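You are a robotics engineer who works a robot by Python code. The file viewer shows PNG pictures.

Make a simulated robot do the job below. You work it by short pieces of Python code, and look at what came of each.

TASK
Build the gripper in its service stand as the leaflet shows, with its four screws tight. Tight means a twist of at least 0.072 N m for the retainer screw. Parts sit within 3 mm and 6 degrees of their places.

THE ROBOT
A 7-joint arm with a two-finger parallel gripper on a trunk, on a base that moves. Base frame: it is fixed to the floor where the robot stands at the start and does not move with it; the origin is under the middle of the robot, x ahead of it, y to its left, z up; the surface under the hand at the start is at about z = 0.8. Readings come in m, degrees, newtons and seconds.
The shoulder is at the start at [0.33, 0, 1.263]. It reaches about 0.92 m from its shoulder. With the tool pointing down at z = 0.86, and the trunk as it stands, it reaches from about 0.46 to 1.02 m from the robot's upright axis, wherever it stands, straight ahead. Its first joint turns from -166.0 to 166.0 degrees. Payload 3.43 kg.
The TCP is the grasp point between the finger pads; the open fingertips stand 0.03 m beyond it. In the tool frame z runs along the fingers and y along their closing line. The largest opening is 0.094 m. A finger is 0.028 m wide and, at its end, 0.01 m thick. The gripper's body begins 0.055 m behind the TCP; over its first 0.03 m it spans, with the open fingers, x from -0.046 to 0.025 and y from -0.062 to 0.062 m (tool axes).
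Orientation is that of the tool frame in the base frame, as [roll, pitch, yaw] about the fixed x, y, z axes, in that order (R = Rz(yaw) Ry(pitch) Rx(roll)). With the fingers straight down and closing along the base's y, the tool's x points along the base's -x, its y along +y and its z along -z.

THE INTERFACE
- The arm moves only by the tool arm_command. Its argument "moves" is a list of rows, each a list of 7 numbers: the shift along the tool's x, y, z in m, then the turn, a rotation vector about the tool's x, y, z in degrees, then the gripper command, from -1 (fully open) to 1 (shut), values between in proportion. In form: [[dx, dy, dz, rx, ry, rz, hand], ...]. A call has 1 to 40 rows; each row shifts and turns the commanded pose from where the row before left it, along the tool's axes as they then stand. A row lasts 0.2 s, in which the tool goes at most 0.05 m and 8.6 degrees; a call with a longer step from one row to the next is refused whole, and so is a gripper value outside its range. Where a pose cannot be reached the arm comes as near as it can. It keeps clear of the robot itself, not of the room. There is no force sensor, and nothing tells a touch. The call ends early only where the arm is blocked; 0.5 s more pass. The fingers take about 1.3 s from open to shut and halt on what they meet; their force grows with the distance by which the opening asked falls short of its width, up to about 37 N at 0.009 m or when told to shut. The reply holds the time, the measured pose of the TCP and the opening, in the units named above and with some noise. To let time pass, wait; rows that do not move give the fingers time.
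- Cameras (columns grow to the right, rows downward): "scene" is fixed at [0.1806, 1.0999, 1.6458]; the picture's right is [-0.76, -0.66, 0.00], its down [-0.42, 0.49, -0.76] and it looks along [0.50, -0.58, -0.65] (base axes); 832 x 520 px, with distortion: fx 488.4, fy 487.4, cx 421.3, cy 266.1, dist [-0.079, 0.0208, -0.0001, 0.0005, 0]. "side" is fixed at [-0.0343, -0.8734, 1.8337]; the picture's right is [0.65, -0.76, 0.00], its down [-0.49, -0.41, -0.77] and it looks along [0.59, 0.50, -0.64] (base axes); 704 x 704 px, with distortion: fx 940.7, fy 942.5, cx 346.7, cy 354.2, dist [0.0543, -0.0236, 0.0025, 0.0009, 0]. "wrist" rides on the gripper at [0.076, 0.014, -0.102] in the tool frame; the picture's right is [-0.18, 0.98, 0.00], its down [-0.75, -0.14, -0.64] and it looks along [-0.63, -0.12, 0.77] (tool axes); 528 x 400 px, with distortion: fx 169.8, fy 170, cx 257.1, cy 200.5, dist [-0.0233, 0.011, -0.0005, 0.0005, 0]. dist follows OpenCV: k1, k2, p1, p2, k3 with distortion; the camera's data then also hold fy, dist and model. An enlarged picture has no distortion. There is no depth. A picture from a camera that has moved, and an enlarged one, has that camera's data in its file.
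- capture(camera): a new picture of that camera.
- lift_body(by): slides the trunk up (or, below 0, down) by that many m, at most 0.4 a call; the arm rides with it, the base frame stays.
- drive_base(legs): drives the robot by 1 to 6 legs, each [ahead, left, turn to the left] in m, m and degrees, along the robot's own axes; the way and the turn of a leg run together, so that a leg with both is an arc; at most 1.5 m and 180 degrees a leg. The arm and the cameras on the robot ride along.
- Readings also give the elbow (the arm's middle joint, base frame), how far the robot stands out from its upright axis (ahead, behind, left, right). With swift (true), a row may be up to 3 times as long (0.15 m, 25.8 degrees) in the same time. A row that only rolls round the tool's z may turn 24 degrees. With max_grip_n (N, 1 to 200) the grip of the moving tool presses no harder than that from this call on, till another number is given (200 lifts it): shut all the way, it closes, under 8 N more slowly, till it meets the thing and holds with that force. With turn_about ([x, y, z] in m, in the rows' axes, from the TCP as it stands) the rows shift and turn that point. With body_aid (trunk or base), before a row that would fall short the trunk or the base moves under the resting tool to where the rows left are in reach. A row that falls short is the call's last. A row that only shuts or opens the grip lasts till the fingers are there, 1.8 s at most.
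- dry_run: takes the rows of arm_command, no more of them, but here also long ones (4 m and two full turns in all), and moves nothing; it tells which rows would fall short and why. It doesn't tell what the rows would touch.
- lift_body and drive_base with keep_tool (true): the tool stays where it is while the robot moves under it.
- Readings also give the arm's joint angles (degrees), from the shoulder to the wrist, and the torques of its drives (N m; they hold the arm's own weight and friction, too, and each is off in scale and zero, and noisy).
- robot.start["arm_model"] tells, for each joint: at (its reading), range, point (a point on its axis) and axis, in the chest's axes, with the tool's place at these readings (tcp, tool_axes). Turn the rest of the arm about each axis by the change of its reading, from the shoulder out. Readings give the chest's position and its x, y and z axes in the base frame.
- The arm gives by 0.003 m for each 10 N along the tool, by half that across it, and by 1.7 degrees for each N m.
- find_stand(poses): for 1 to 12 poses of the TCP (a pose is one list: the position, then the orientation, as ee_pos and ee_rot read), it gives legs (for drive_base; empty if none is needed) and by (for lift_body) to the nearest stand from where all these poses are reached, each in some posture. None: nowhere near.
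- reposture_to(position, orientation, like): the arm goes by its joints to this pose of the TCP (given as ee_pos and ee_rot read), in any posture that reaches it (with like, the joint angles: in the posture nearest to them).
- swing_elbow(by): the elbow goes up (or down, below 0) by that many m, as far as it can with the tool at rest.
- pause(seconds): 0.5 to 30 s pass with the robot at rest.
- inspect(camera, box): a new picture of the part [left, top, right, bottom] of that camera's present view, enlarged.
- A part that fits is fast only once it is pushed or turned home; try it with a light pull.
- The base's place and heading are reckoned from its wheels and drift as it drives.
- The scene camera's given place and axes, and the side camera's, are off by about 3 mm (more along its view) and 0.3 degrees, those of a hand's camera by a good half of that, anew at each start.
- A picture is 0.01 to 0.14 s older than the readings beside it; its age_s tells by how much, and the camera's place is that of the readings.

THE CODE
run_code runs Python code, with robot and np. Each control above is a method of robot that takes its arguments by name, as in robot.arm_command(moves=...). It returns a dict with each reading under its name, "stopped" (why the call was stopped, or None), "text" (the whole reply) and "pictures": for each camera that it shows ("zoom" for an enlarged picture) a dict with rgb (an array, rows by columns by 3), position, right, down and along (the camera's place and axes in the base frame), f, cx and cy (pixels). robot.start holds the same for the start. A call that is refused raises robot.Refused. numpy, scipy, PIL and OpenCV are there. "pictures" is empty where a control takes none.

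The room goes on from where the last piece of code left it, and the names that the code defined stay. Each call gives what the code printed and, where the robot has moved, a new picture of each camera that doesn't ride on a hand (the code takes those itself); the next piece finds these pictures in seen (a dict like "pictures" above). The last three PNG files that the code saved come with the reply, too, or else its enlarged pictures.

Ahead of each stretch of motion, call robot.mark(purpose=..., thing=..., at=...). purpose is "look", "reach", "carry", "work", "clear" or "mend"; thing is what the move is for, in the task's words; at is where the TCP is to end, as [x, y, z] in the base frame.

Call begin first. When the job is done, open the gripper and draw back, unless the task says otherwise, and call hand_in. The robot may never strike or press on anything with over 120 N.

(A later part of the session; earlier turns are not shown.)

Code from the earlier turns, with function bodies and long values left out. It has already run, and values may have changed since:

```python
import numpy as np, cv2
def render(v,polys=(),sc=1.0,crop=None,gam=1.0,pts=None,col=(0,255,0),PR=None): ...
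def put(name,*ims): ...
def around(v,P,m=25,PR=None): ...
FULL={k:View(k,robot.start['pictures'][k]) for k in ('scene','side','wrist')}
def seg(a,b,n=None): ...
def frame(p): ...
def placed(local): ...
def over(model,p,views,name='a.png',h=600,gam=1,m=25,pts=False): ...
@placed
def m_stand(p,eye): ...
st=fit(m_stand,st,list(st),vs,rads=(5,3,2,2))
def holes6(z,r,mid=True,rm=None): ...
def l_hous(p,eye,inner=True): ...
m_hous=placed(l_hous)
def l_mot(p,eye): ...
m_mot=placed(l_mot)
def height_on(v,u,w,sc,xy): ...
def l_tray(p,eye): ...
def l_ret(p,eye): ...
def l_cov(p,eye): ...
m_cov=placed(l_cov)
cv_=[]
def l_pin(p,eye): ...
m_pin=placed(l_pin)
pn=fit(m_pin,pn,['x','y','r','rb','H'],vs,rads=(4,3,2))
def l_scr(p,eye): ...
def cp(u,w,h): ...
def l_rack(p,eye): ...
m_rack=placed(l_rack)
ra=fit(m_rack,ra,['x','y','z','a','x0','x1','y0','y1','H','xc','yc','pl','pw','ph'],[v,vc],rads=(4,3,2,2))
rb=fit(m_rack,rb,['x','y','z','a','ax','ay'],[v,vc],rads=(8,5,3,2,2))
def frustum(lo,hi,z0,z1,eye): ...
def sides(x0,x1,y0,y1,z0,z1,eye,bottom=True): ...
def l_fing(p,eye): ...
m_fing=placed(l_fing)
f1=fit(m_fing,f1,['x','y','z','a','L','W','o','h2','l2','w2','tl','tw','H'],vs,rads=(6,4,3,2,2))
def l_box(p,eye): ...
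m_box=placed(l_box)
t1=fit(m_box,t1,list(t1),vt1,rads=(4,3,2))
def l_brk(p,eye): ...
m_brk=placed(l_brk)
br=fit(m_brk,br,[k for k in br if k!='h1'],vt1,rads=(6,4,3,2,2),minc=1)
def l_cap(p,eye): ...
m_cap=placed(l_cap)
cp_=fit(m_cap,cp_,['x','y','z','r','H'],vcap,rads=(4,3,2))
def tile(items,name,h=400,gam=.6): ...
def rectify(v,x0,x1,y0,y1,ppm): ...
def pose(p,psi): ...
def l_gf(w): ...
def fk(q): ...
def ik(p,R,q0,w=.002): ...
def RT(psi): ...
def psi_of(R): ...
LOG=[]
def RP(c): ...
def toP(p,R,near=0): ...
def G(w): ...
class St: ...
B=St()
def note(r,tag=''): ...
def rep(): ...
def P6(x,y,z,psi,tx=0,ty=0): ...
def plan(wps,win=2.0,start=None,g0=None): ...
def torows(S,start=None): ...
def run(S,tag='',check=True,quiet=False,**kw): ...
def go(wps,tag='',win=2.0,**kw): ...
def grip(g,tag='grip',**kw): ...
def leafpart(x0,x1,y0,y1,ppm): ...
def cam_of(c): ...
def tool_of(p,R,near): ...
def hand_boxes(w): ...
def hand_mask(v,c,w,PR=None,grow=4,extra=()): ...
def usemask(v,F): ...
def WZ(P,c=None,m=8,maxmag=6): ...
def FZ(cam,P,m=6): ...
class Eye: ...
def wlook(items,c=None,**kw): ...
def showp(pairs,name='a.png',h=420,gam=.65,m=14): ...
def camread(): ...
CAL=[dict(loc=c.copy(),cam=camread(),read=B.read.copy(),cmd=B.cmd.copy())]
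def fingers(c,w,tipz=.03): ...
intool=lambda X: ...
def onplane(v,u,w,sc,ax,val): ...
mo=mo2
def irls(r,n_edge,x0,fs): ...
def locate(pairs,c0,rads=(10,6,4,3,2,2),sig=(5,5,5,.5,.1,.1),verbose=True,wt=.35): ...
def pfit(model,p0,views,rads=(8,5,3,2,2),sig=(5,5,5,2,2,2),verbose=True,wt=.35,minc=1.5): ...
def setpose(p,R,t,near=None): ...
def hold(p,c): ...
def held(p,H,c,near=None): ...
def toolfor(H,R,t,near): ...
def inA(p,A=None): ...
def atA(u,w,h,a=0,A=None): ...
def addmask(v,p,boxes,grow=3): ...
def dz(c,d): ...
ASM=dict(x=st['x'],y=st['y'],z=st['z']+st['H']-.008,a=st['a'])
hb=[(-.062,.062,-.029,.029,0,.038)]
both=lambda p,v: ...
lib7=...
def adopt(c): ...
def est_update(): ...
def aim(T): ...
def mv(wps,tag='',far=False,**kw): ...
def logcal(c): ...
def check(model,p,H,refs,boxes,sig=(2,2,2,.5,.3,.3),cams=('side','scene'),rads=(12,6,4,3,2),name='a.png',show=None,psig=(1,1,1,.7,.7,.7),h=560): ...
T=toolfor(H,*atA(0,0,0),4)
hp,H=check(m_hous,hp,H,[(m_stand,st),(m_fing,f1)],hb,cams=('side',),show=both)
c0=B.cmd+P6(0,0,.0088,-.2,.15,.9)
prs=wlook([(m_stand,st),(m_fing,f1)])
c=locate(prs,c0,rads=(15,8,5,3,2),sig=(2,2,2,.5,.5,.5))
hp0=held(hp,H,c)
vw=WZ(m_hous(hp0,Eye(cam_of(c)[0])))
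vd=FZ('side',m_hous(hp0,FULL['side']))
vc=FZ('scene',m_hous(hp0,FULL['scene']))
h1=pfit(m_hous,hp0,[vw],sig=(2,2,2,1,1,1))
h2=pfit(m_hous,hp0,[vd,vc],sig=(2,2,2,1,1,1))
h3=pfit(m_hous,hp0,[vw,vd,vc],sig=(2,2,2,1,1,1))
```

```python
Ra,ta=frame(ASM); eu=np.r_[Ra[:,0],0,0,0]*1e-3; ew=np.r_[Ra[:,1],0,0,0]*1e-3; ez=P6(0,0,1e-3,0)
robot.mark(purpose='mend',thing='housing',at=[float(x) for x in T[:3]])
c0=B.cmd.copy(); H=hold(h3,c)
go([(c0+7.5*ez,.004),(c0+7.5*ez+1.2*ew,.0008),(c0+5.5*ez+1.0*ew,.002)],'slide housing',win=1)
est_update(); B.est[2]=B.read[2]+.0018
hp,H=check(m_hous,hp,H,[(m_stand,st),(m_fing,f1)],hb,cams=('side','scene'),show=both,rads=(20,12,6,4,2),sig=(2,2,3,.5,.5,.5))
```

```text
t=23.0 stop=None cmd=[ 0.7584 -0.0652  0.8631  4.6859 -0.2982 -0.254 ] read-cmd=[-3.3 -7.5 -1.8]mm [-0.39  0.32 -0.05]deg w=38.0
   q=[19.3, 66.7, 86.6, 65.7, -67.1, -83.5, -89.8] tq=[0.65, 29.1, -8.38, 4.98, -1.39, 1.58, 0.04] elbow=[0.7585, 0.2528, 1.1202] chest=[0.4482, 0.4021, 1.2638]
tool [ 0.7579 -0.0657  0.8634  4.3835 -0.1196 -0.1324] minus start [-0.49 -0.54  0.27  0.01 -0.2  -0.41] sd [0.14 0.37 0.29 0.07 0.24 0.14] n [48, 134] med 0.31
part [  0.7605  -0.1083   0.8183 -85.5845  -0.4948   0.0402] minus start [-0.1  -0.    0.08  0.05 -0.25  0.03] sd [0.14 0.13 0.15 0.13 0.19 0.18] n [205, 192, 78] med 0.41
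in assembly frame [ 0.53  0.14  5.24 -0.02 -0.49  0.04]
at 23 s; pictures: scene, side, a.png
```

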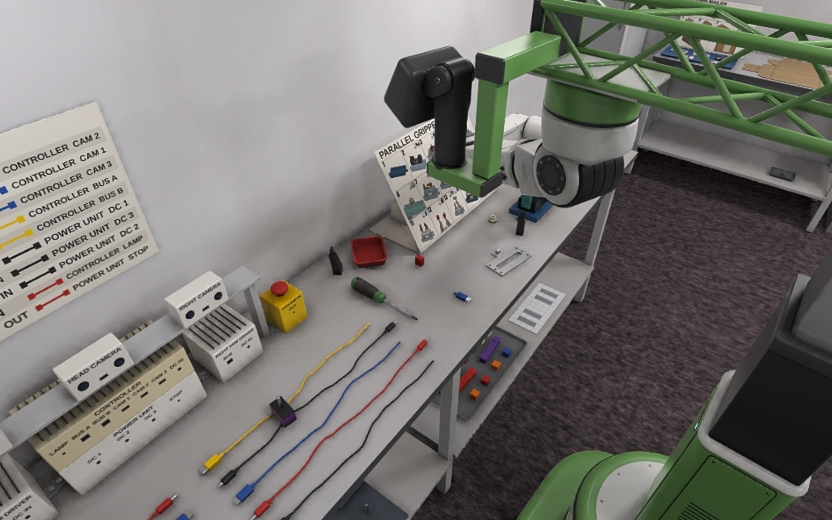

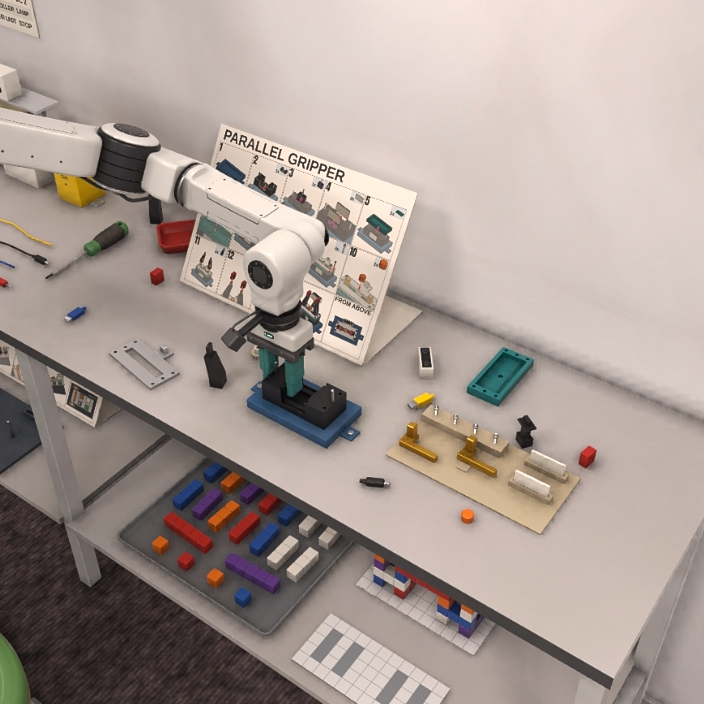

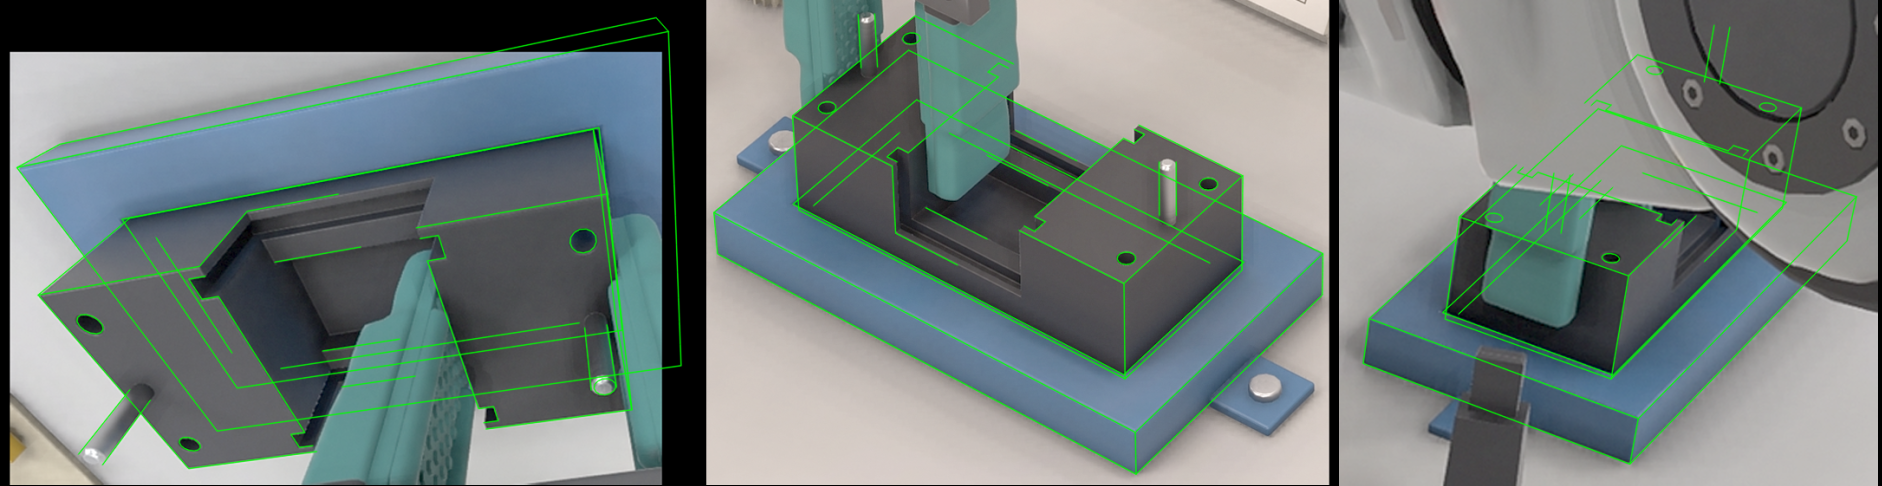

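```python
robot.mark(purpose='carry',thing='housing',at=[float(x) for x in T[:3]])
c0=B.cmd.copy()
go([(c0-7.2*ez-.3*eu,.003)],'seat housing',win=1.5)
est_update(); keep=B.cmd.copy(); B.est[2]+=.0015
hp,H=check(m_hous,hp,H,[(m_stand,st),(m_fing,f1)],hb,cams=('side','scene'),show=both,rads=(20,12,6,4,2),sig=(2,2,3,.5,.5,.5))
print((B.est-keep)[:3]*1000)
```

```text
t=23.8 stop=None cmd=[ 0.7578 -0.0654  0.8562  4.6859 -0.2982 -0.254 ] read-cmd=[-3.5 -7.2  0.5]mm [-0.29  0.13 -0.16]deg w=38.0
   q=[19.4, 66.3, 86.7, 65.5, -66.6, -83.1, -89.9] tq=[0.82, 26.76, -6.16, 3.88, -1.16, 1.54, -0.03] elbow=[0.7578, 0.2553, 1.1178] chest=[0.4487, 0.4016, 1.2635]
tool [ 0.7578 -0.0657  0.8589  4.4367 -0.1508 -0.3383] minus start [-0.06 -0.22  1.21  0.05 -0.03 -0.21] sd [0.14 0.37 0.39 0.07 0.24 0.15] n [48, 126] med 0.27
part [  0.7606  -0.1083   0.8138 -85.5068  -0.3186   0.0113] minus start [-0.02 -0.    0.01  0.02 -0.03  0.02] sd [0.15 0.14 0.15 0.13 0.19 0.18] n [200, 195, 93] med 0.39
in assembly frame [ 0.48  0.24  0.8   0.06 -0.32  0.01]
[-0.0639 -0.2213  2.7089]
at 24 s; pictures: scene, side, a.png
```

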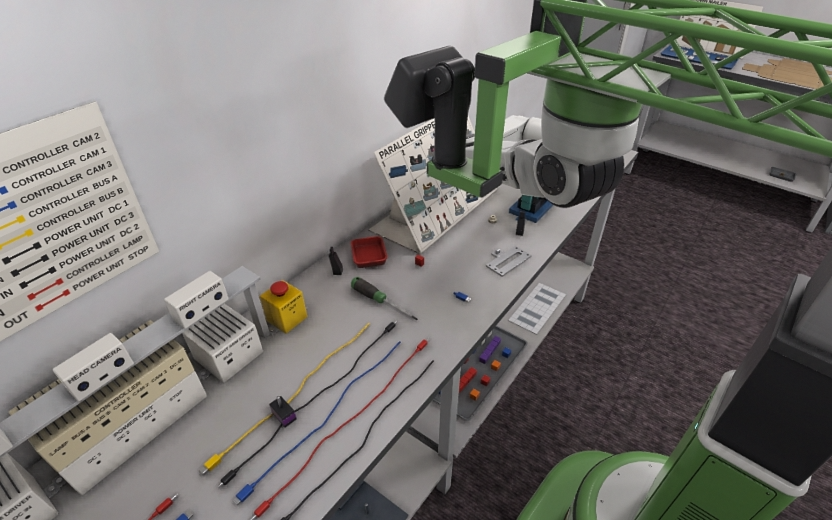

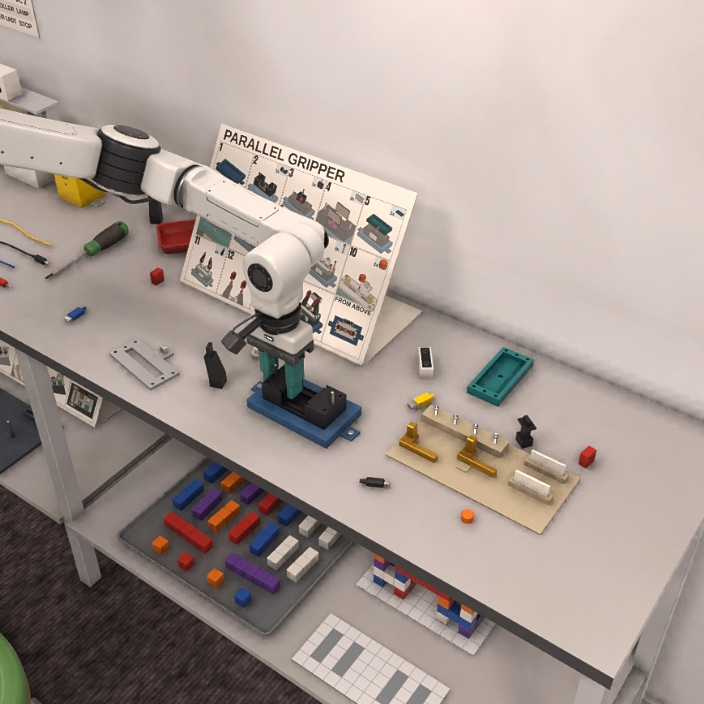

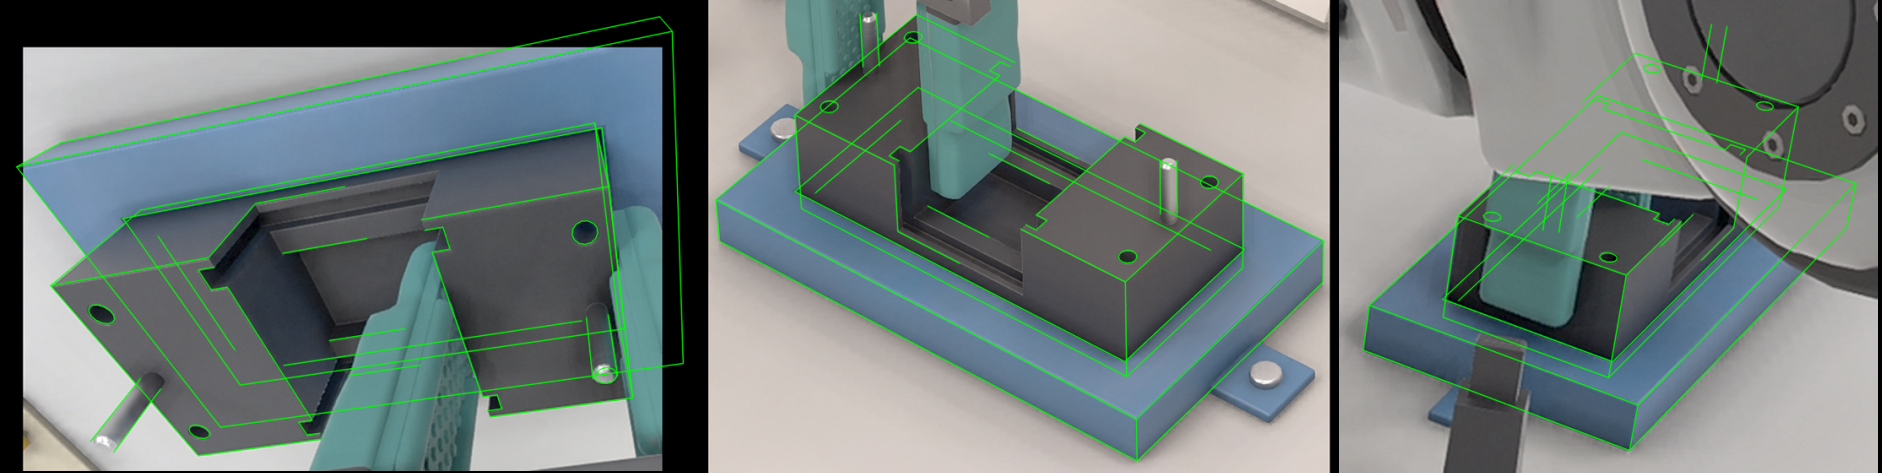

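```python
B.cmd=keep.copy(); B.err=np.zeros(6)
robot.mark(purpose='clear',thing='housing',at=[.7578,-.0654,.95])
grip(G(.05),quiet=True)
robot.mark(purpose='reach',thing='motor',at=[mo['x'],mo['y'],.846])
c0=B.cmd.copy()
mv([(P6(c0[0],c0[1],.92,4.6),.025),(P6(.757,-.03,.975,4),.04),(P6(.76,.42,1.0,0),.045),(P6(mo['x'],mo['y']-.02,.96,mo['a']),.045),(P6(mo['x'],mo['y'],.92,mo['a']),.03),(P6(mo['x'],mo['y'],.882,mo['a']),.02)],'to motor',far=True,win=2.5)
prs=wlook([(m_mot,mo)]); c=locate(prs,B.est,rads=(60,40,25,12,6,3,2),sig=(4,4,2,.5,.15,.15)); logcal(c); adopt(c)
vd=FZ('side',m_hous(hp,FULL['side'])); vc=FZ('scene',m_hous(hp,FULL['scene']))
tile([(m_mot,mo,prs[0][0])],'a.png',500)
def m_hous_in(p,v):   # without the edges that the pocket hides
    R,t=frame(p); return [P for P in m_hous(p,v) if ((P-t)@R)[:,2].max()>.002]
HS=pfit(m_hous_in,hp,[vd],sig=(.5,.5,.3,.3,.1,.1)); print(inA(HS))
```

```text
t=31.0 stop=None cmd=[ 0.7376  0.8722  0.882  -3.8358  0.      0.    ] read-cmd=[-0.4 -7.4 -1.8]mm [-0.16  0.31  0.18]deg w=49.7
   q=[-97.7, 76.2, 99.7, 71.8, -79.4, -76.8, 27.5] tq=[-0.43, 28.07, -7.27, 2.71, -1.19, 0.48, 0.05] elbow=[0.4369, 0.7609, 1.1664] chest=[0.4484, 0.4008, 1.2624]
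tool [ 0.7376  0.8712  0.881  -3.807   0.0069  0.0123] minus start [ 0.08 -0.97 -1.    0.03  0.01  0.01] sd [0.32 0.14 0.65 0.31 0.14 0.15] n [88] med 0.30
part [  0.7605  -0.1083   0.8137 -85.5501  -0.2786   0.0153] minus start [-0.07 -0.06 -0.06 -0.04  0.04  0.  ] sd [0.22 0.22 0.25 0.11 0.09 0.08] n [270] med 0.28
[ 0.54  0.17  0.74  0.02 -0.28  0.02]
at 31 s; pictures: scene, side, a.png
```

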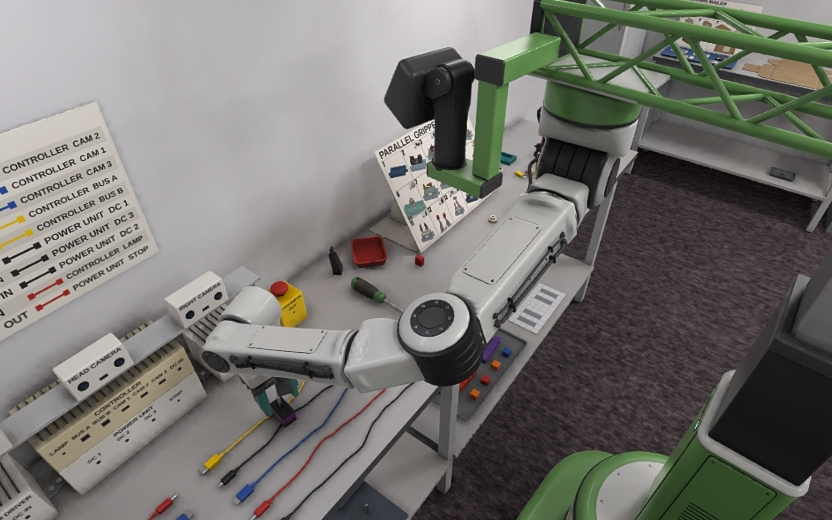

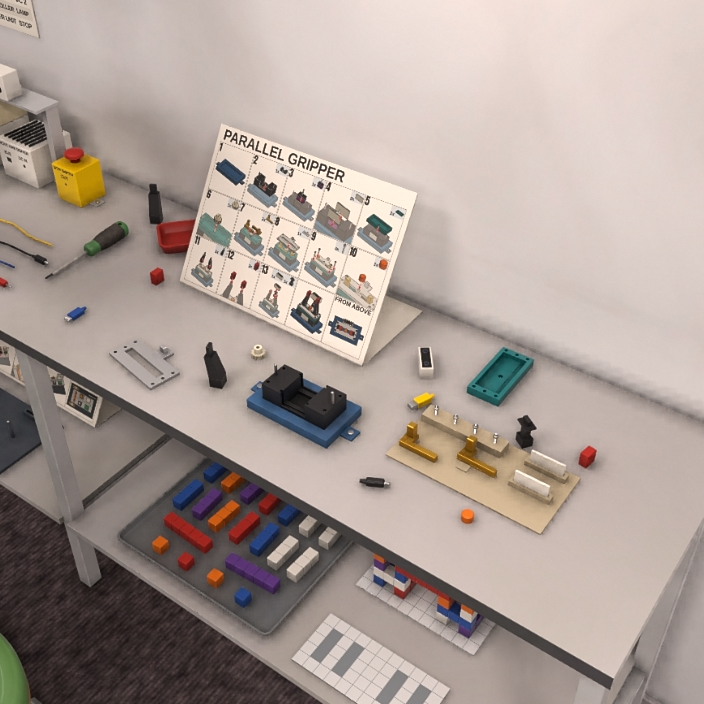

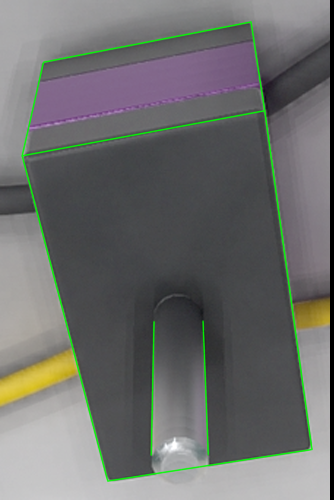

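```python
mv([(P6(mo['x'],mo['y'],.865,mo['a']),.015),(P6(mo['x'],mo['y'],.846,mo['a']),.015)],'down motor',quiet=True)
grip(1.)
v=WZ(m_mot(mo,Eye(cam_of(B.est)[0])))
mp=pfit(m_mot,mo,[v],rads=(12,6,4,2,2),sig=(2,2,1,1,.5,.5)); H=hold(mp,B.est); print(H[1]*1000)
assert .025<B.r['width']<.029
ASM0=ASM; ASM=dict(x=HS['x'],y=HS['y'],z=HS['z'],a=HS['a'])
H0=hold(mo,B.est); pre=toolfor(H0,*atA(0,0,44),-85)
robot.mark(purpose='carry',thing='motor',at=[float(x) for x in dz(pre,-.039)[:3]])
c0=B.est.copy()
mv([(dz(c0,.03),.015),(P6(.74,.85,.965,-8),.035),(P6(.76,.42,1.0,-42),.042),(P6(pre[0],pre[1]+.02,.975,-83),.042),(dz(pre,.025),.03),(pre,.012)],'carry motor',far=True,win=2.5)
mb=[(-.023,.023,-.014,.014,0,.033),(-.003,.003,-.003,.003,.03,.065)]
mp=held(mp,H,B.est,near=-85)
mp,H=check(m_mot,mp,H,[(m_hous_in,HS),(m_fing,f1),(m_pin,pn)],mb,cams=('side',),show=lambda p,v:m_mot(p,v)+m_hous_in(HS,v),rads=(25,15,8,4,3,2),sig=(3,3,2,.5,.3,.3))
```

```text
t=33.4 stop=None cmd=[ 0.7376  0.8722  0.846  -3.8646 -0.0069 -0.0123] read-cmd=[ 2.  -6.8 -0.2]mm [-0.04 -0.2  -0.07]deg w=27.3
   q=[-96.8, 72.8, 100.2, 68.1, -77.5, -74.5, 29.5] tq=[-0.52, 27.97, -6.38, 2.71, -1.13, 0.22, 0.02] elbow=[0.4426, 0.7564, 1.1449] chest=[0.4485, 0.4008, 1.2624]
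part [ 0.7364  0.8724  0.8035 -3.9961  0.0384  0.0866] minus start [-1.21  0.2   0.19 -0.16  0.04  0.09] sd [0.29 0.31 0.56 0.61 0.33 0.37] n [64] med 0.32
[ 1.2226  0.1149 42.4951]
t=40.7 stop=None cmd=[  0.7605  -0.1083   0.9004 -85.5501   0.       0.    ] read-cmd=[-1.9 -8.2 -0.6]mm [-0.45 -0.07 -0.41]deg w=27.2
   q=[26.3, 72.1, 85.9, 57.0, -72.5, -83.6, 2.4] tq=[0.08, 30.72, -6.68, 4.03, -1.52, 0.39, 0.12] elbow=[0.75, 0.2144, 1.1529] chest=[0.4485, 0.4016, 1.2644]
tool [  0.7615  -0.1089   0.9014 -85.7597   0.0376  -0.0135] minus start [ 1.   -0.63  0.99 -0.21  0.04 -0.01] sd [0.3  0.3  0.83 0.21 0.27 0.27] n [117, 0, 0] med 0.34
part [  0.7617  -0.1075   0.8592 -85.9661   0.1393   0.267 ] minus start [ 0.11  0.14  0.28 -0.05  0.08  0.14] sd [0.19 0.2  0.28 0.35 0.26 0.42] n [65, 31] med 0.32
in assembly frame [-0.68  1.2  45.46 -0.42  0.14  0.27]
at 41 s; pictures: scene, side, a.png
```

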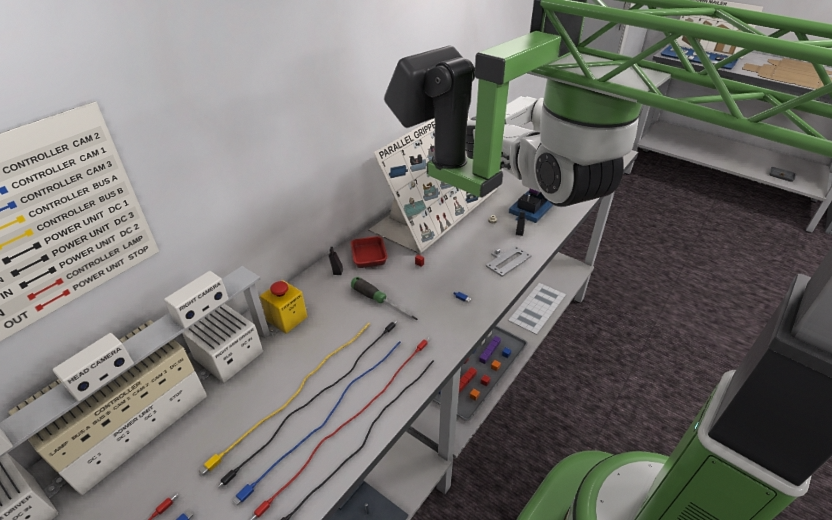

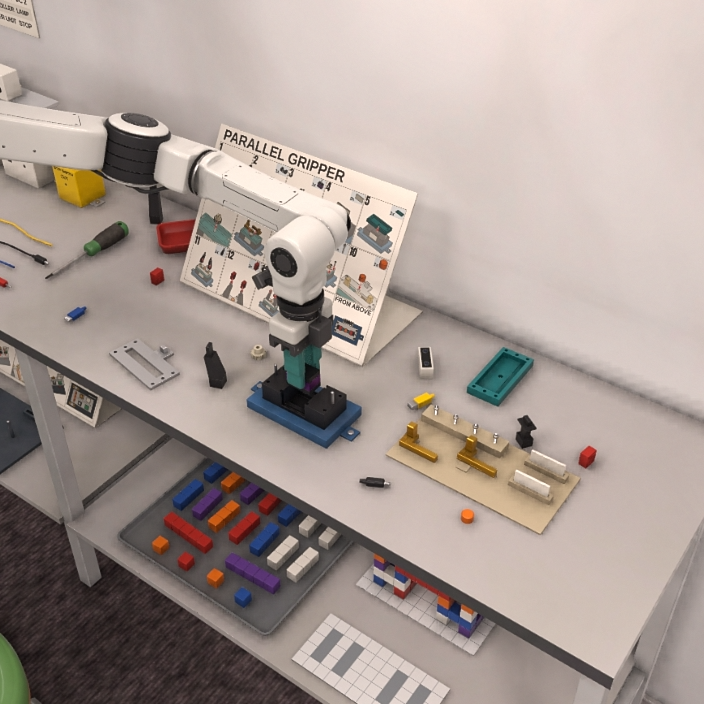

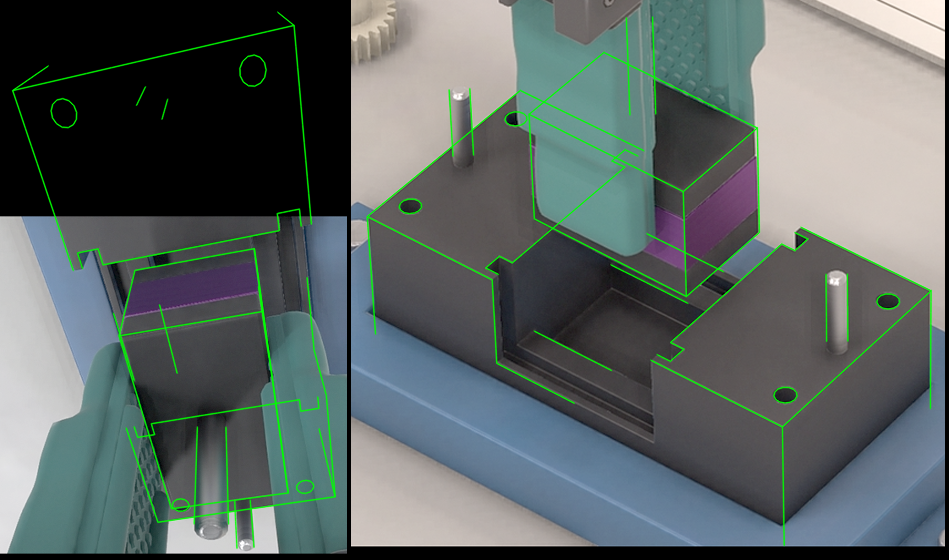

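```python
lib8=r'''
def readmean():
    return (B.read+camread())/2
def mark_off(): B.off=readmean()-B.est
def defl():
    """how far the readings put the tool from where it should be (mm, deg)"""
    d=readmean()-B.off-(B.cmd+B.err); return np.r_[d[:3]*1000,d[3:]]
def check(model,p,H,refs,boxes,sig=(2,2,2,.5,.3,.3),cams=('side','scene'),rads=(12,6,4,3,2),name='a.png',show=None,psig=(1,1,1,.7,.7,.7),h=560,touch=False,prads=(5,3,2,2),refmask=()):
    exp=B.cmd+B.err; d=defl(); c0=exp.copy()
    if d[2]>1.8 or touch: c0[2]+=max(d[2],0)/1000; c0[3:]+=d[3:]; print('readings: deflection',d.round(1))
    if d[2]>2.5: touch=True
    B.est=c0; hp=held(p,H,c0); prs=wlook(refs)
    for v,_,_ in prs:
        addmask(v,hp,boxes,8)
        for pp,bb in refmask: addmask(v,pp,bb,4)
    c=locate(prs,c0,rads=rads,sig=sig)
    if touch: B.est=c; print('pressed back by',((c-exp)[:3]*1000).round(2))
    else: logcal(c); adopt(c); mark_off()
    hp=held(p,H,c)
    vs=[WZ(model(hp,Eye(cam_of(c)[0])))]+[FZ(k,model(hp,FULL[k])) for k in cams]
    q=pfit(model,hp,vs,sig=psig,rads=prads); print('in assembly frame',inA(q))
    B.vs=vs; B.prs=prs
    if name: tile([(show or model,q,v) for v in [prs[0][0]]+vs[1:]],name,h)
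    return q,hold(q,c)
def axes():
    Ra,ta=frame(ASM); return np.r_[Ra[:,0],0,0,0]*1e-3, np.r_[Ra[:,1],0,0,0]*1e-3, P6(0,0,1e-3,0)
'''
open('lib8.py','w').write(lib8); exec(lib8); mark_off()
sh=lambda p,v:m_mot(p,v)+m_hous_in(HS,v)
T=toolfor(H,*atA(0,0,39.6),-85); T[4:]=B.est[4:]
mv([(dz(T,.002),.004),(T,.002)],'align motor',win=1.5)
mp,H=check(m_mot,mp,H,[(m_hous_in,HS),(m_stand,st)],mb,cams=('side',),show=sh,refmask=())
```

```text
t=41.7 stop=None cmd=[  0.7605  -0.1095   0.8956 -85.1338   0.       0.    ] read-cmd=[-3.6 -6.7 -2.4]mm [-0.37 -0.08 -0.21]deg w=27.2
   q=[26.5, 71.6, 85.9, 56.6, -72.1, -83.2, 2.0] tq=[-0.21, 30.67, -6.47, 3.78, -1.25, 0.45, 0.1] elbow=[0.7476, 0.2105, 1.1474] chest=[0.4485, 0.4017, 1.2644]
tool [  0.7598  -0.1094   0.8954 -85.3145  -0.003   -0.0076] minus start [-0.71  0.14 -0.15  0.03 -0.04  0.01] sd [0.28 0.27 0.72 0.2  0.26 0.24] n [117, 41] med 0.41
part [  0.7599  -0.1079   0.8533 -85.4724   0.135    0.3288] minus start [-0.01  0.07  0.06  0.05  0.    0.1 ] sd [0.19 0.19 0.27 0.34 0.27 0.4 ] n [67, 30] med 0.32
in assembly frame [-0.43 -0.6  39.51  0.08  0.13  0.33]
at 42 s; pictures: scene, side, a.png
```

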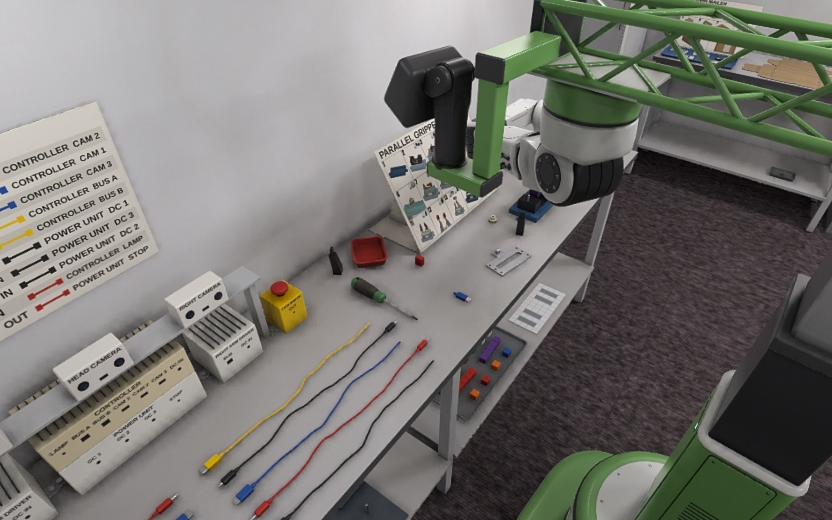

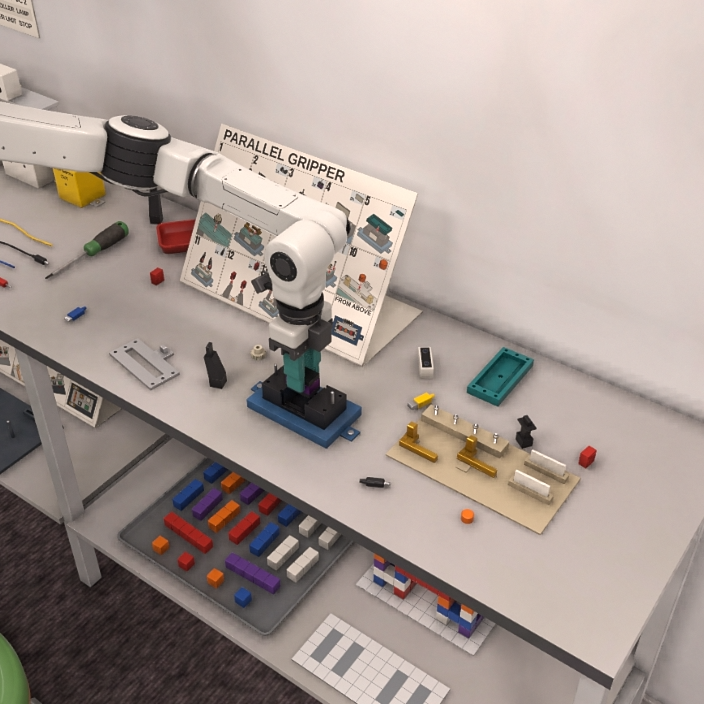

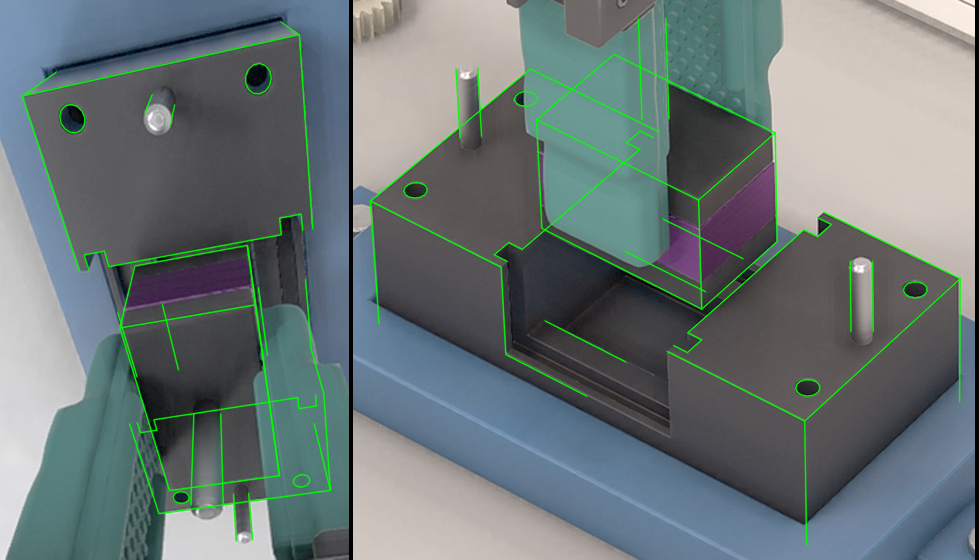

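```python
eu,ew,ez=axes()
c0=B.cmd.copy()
go([(c0+.4*eu+.5*ew-.8*ez,.001),(c0+.4*eu+.5*ew-5*ez,.003)],'enter motor',win=1); est_update(); d=defl(); print(d.round(1))
if d[2]<1.8:
    go([(B.cmd-21.5*ez,.007)],'lower motor',win=1.5); est_update()
mp,H=check(m_mot,mp,H,[(m_hous_in,HS),(m_stand,st)],mb,cams=('side',),show=sh)
```

```text
t=42.7 stop=None cmd=[  0.7603  -0.1097   0.8904 -85.1338   0.       0.    ] read-cmd=[-4.  -7.2 -0.4]mm [-0.37 -0.08 -0.21]deg w=27.2
   q=[26.8, 71.3, 85.9, 56.1, -71.9, -82.8, 2.2] tq=[-0.26, 30.96, -6.13, 4.05, -1.28, 0.44, 0.06] elbow=[0.7442, 0.2111, 1.1499] chest=[0.4485, 0.4017, 1.2644]
[-1.4 -0.6  1.2  0.   0.   0. ]
t=43.9 stop=None cmd=[  0.7603  -0.1097   0.8689 -85.1338   0.       0.    ] read-cmd=[-3.6 -6.6  0.3]mm [-0.37 -0.08 -0.21]deg w=27.2
   q=[27.6, 69.5, 86.0, 53.8, -70.8, -81.1, 3.4] tq=[-0.38, 31.22, -6.03, 4.39, -1.27, 0.68, -0.01] elbow=[0.74, 0.2066, 1.1379] chest=[0.4485, 0.4017, 1.2644]
tool [  0.7594  -0.1103   0.8698 -85.2625  -0.0533  -0.021 ] minus start [-0.92 -0.59  0.86  0.05 -0.05 -0.01] sd [0.26 0.18 0.61 0.25 0.25 0.24] n [113, 36] med 0.53
part [  0.7596  -0.1089   0.8276 -85.4605   0.2043   0.3184] minus start [ 0.05  0.05 -0.05 -0.04  0.06  0.04] sd [0.29 0.46 0.51 0.48 0.37 0.53] n [43, 7] med 0.36
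in assembly frame [ 0.47 -1.   13.82  0.09  0.2   0.32]
at 44 s; pictures: scene, side, a.png
```

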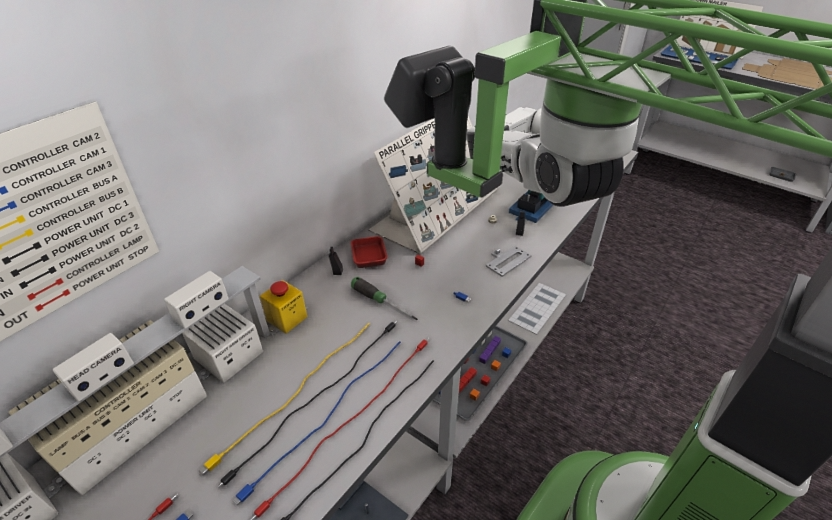

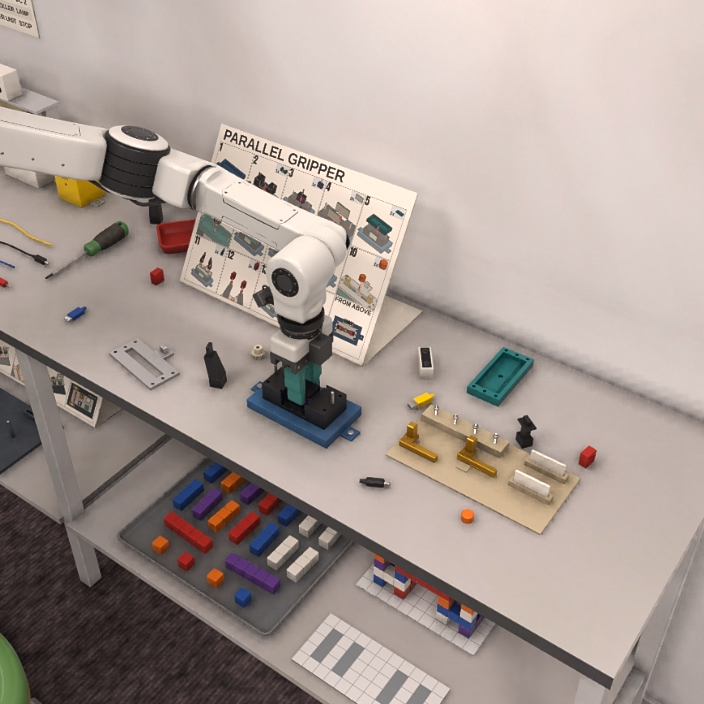

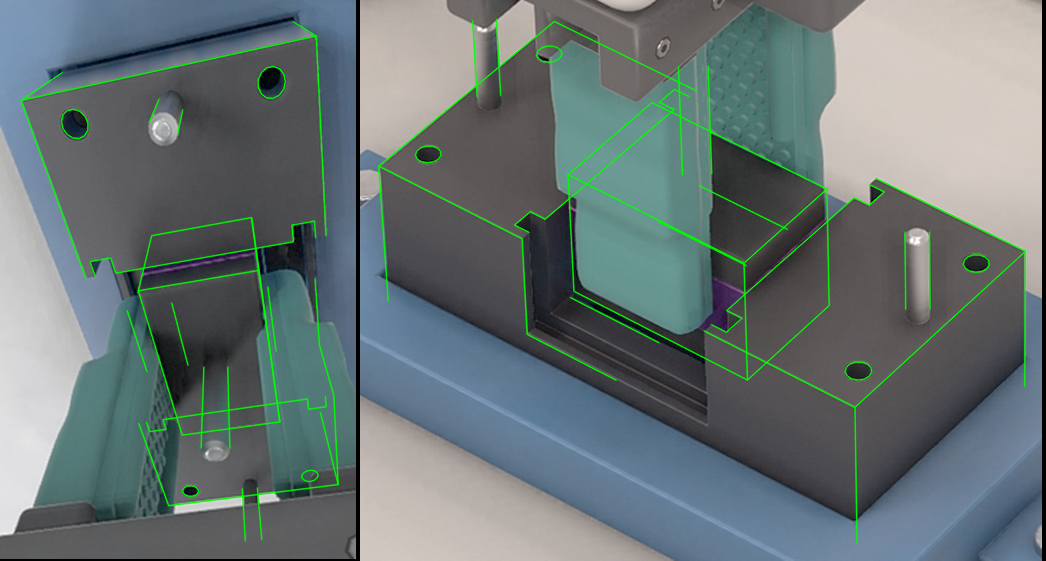

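```python
c0=B.cmd.copy()
go([(c0-.3*eu+1.25*ew-1.0*ez,.0012),(c0-.3*eu+1.3*ew-5.5*ez,.003)],'enter sills',win=1); est_update(); d=defl(); print(d.round(1))
if d[2]<1.8:
    go([(B.cmd-5.3*ez,.003)],'seat motor',win=1); est_update()
mp,H=check(m_mot,mp,H,[(m_hous_in,HS),(m_stand,st)],mb,cams=('side',),show=sh,touch=True)
```

```text
t=45.0 stop=None cmd=[  0.7607  -0.1099   0.8643 -85.1338   0.       0.    ] read-cmd=[-1.4 -5.  -2.2]mm [-0.37 -0.08 -0.21]deg w=27.2
   q=[27.4, 69.0, 86.0, 53.4, -70.5, -80.6, 3.8] tq=[0.07, 30.84, -6.08, 4.05, -1.22, 0.33, -0.03] elbow=[0.7415, 0.2107, 1.1304] chest=[0.4485, 0.4016, 1.2644]
[-0.   0.6  0.   0.  -0.1  0. ]
t=45.7 stop=None cmd=[  0.7607  -0.1099   0.859  -85.1338   0.       0.    ] read-cmd=[-1.9 -7.  -0.6]mm [-0.37 -0.08 -0.21]deg w=27.2
   q=[27.9, 68.7, 85.9, 52.6, -70.3, -80.3, 4.1] tq=[0.42, 27.58, -4.93, 3.56, -1.04, 0.79, 0.09] elbow=[0.7381, 0.2069, 1.1308] chest=[0.4484, 0.4018, 1.2645]
readings: deflection [-0.8 -0.7  0.7  0.1  0.   0. ]
tool [  0.7608  -0.1101   0.8607 -85.378    0.0146   0.0039] minus start [ 0.17 -0.21  1.01 -0.17  0.06  0.01] sd [0.24 0.15 0.57 0.24 0.24 0.24] n [106, 34] med 0.37
pressed back by [ 0.17 -0.21  1.7 ]
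part [  0.761   -0.1087   0.8187 -85.5745   0.1391   0.2813] minus start [-0.03 -0.08  0.19  0.   -0.05 -0.11] sd [0.41 0.48 0.5  0.59 0.47 0.51] n [36, 6] med 0.33
in assembly frame [ 0.42  0.4   4.91 -0.02  0.14  0.28]
at 46 s; pictures: scene, side, a.png
```

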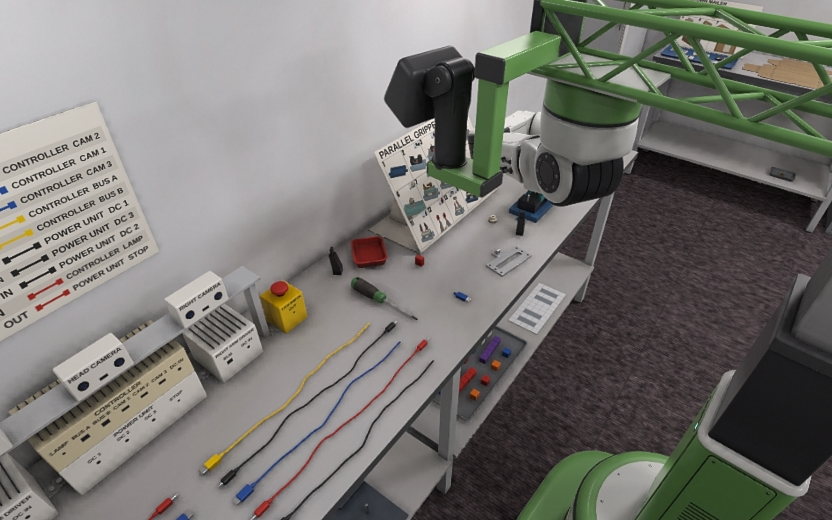

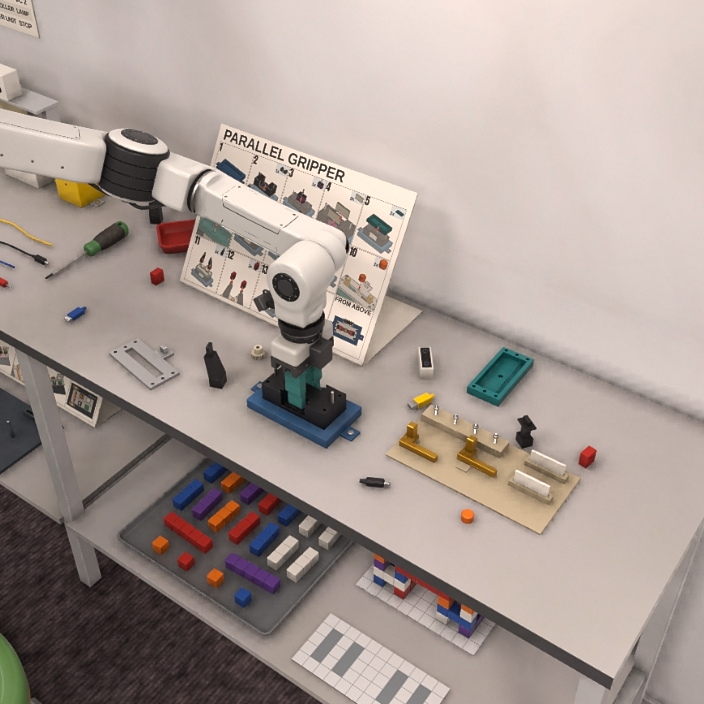

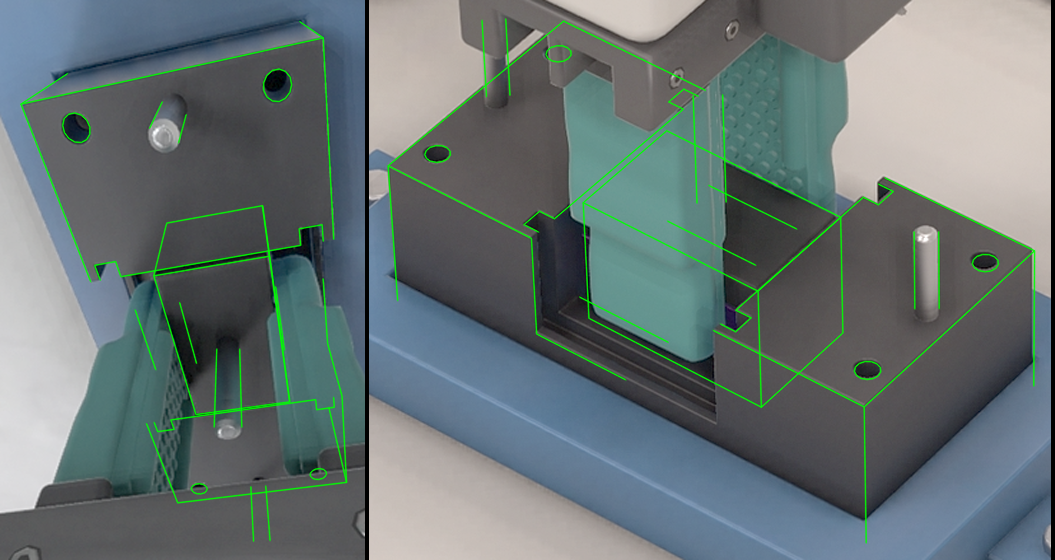

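```python
MS=dict(mp)
robot.mark(purpose='clear',thing='motor',at=[.7607,-.11,.97])
grip(G(.036),quiet=True)
c0=B.cmd.copy()
go([(dz(c0,.03),.012),(P6(c0[0]+.0,c0[1],.905,-85.5),.02),(P6(.80,-.08,.965,-85.5),.03,G(.02))],'lift',win=2)
B.err=np.zeros(6); est_update()
def drive(leg,**kw):
    r0=readmean(); b0=np.array(B.r['robot x, y, heading']); r=robot.drive_base(legs=[leg],**kw); note(r,'drive'); d=readmean()-r0
    B.cmd[:2]+=d[:2]; B.cmd[3]+=r['robot x, y, heading'][2]-b0[2]; est_update(); print('base',r['robot x, y, heading'],r['stands out']); rep()
robot.mark(purpose='reach',thing='side cover',at=[cv_[0]['x'],cv_[0]['y'],.8555])
drive([-.01,-.52,0])
prs=wlook([(m_cov,cv_[0]),(m_cov,cv_[1]),(m_rack,ra),(m_rack,rb),(m_cap,cp_),(m_brk,br),(m_box,t1)],m=15)
put('a.png',render(B.wfull,[P for v,m,p in prs for P in m(p,v)],2.4,PR=cam_of(B.est)))
```

```text
t=49.9 stop=None cmd=[  0.8    -0.08    0.965 -85.5     0.      0.   ] read-cmd=[-2.4 -5.3 -2.7]mm [-0.2   0.01 -0.1 ]deg w=19.3
   q=[19.9, 77.4, 84.7, 62.4, -76.2, -88.8, 4.1] tq=[-0.48, 29.9, -7.11, 3.51, -1.18, 0.38, 0.02] elbow=[0.778, 0.2432, 1.1805] chest=[0.4483, 0.4004, 1.2594]
base [0.1174, -0.1077, 0.9] [0.783, 0.45, 0.319, 0.535]
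t=53.4 stop=None cmd=[  0.8064  -0.5839   0.965  -84.9      0.       0.    ] read-cmd=[-4.3 -4.8 -3.2]mm [-0.2   0.11 -0.09]deg w=19.3
   q=[20.0, 77.4, 84.7, 62.2, -76.3, -88.8, 4.2] tq=[0.04, 30.38, -6.98, 3.58, -1.22, 0.45, -0.03] elbow=[0.7798, -0.2589, 1.184] chest=[0.4482, -0.106, 1.2613]
at 53 s; pictures: scene, side, a.png
```

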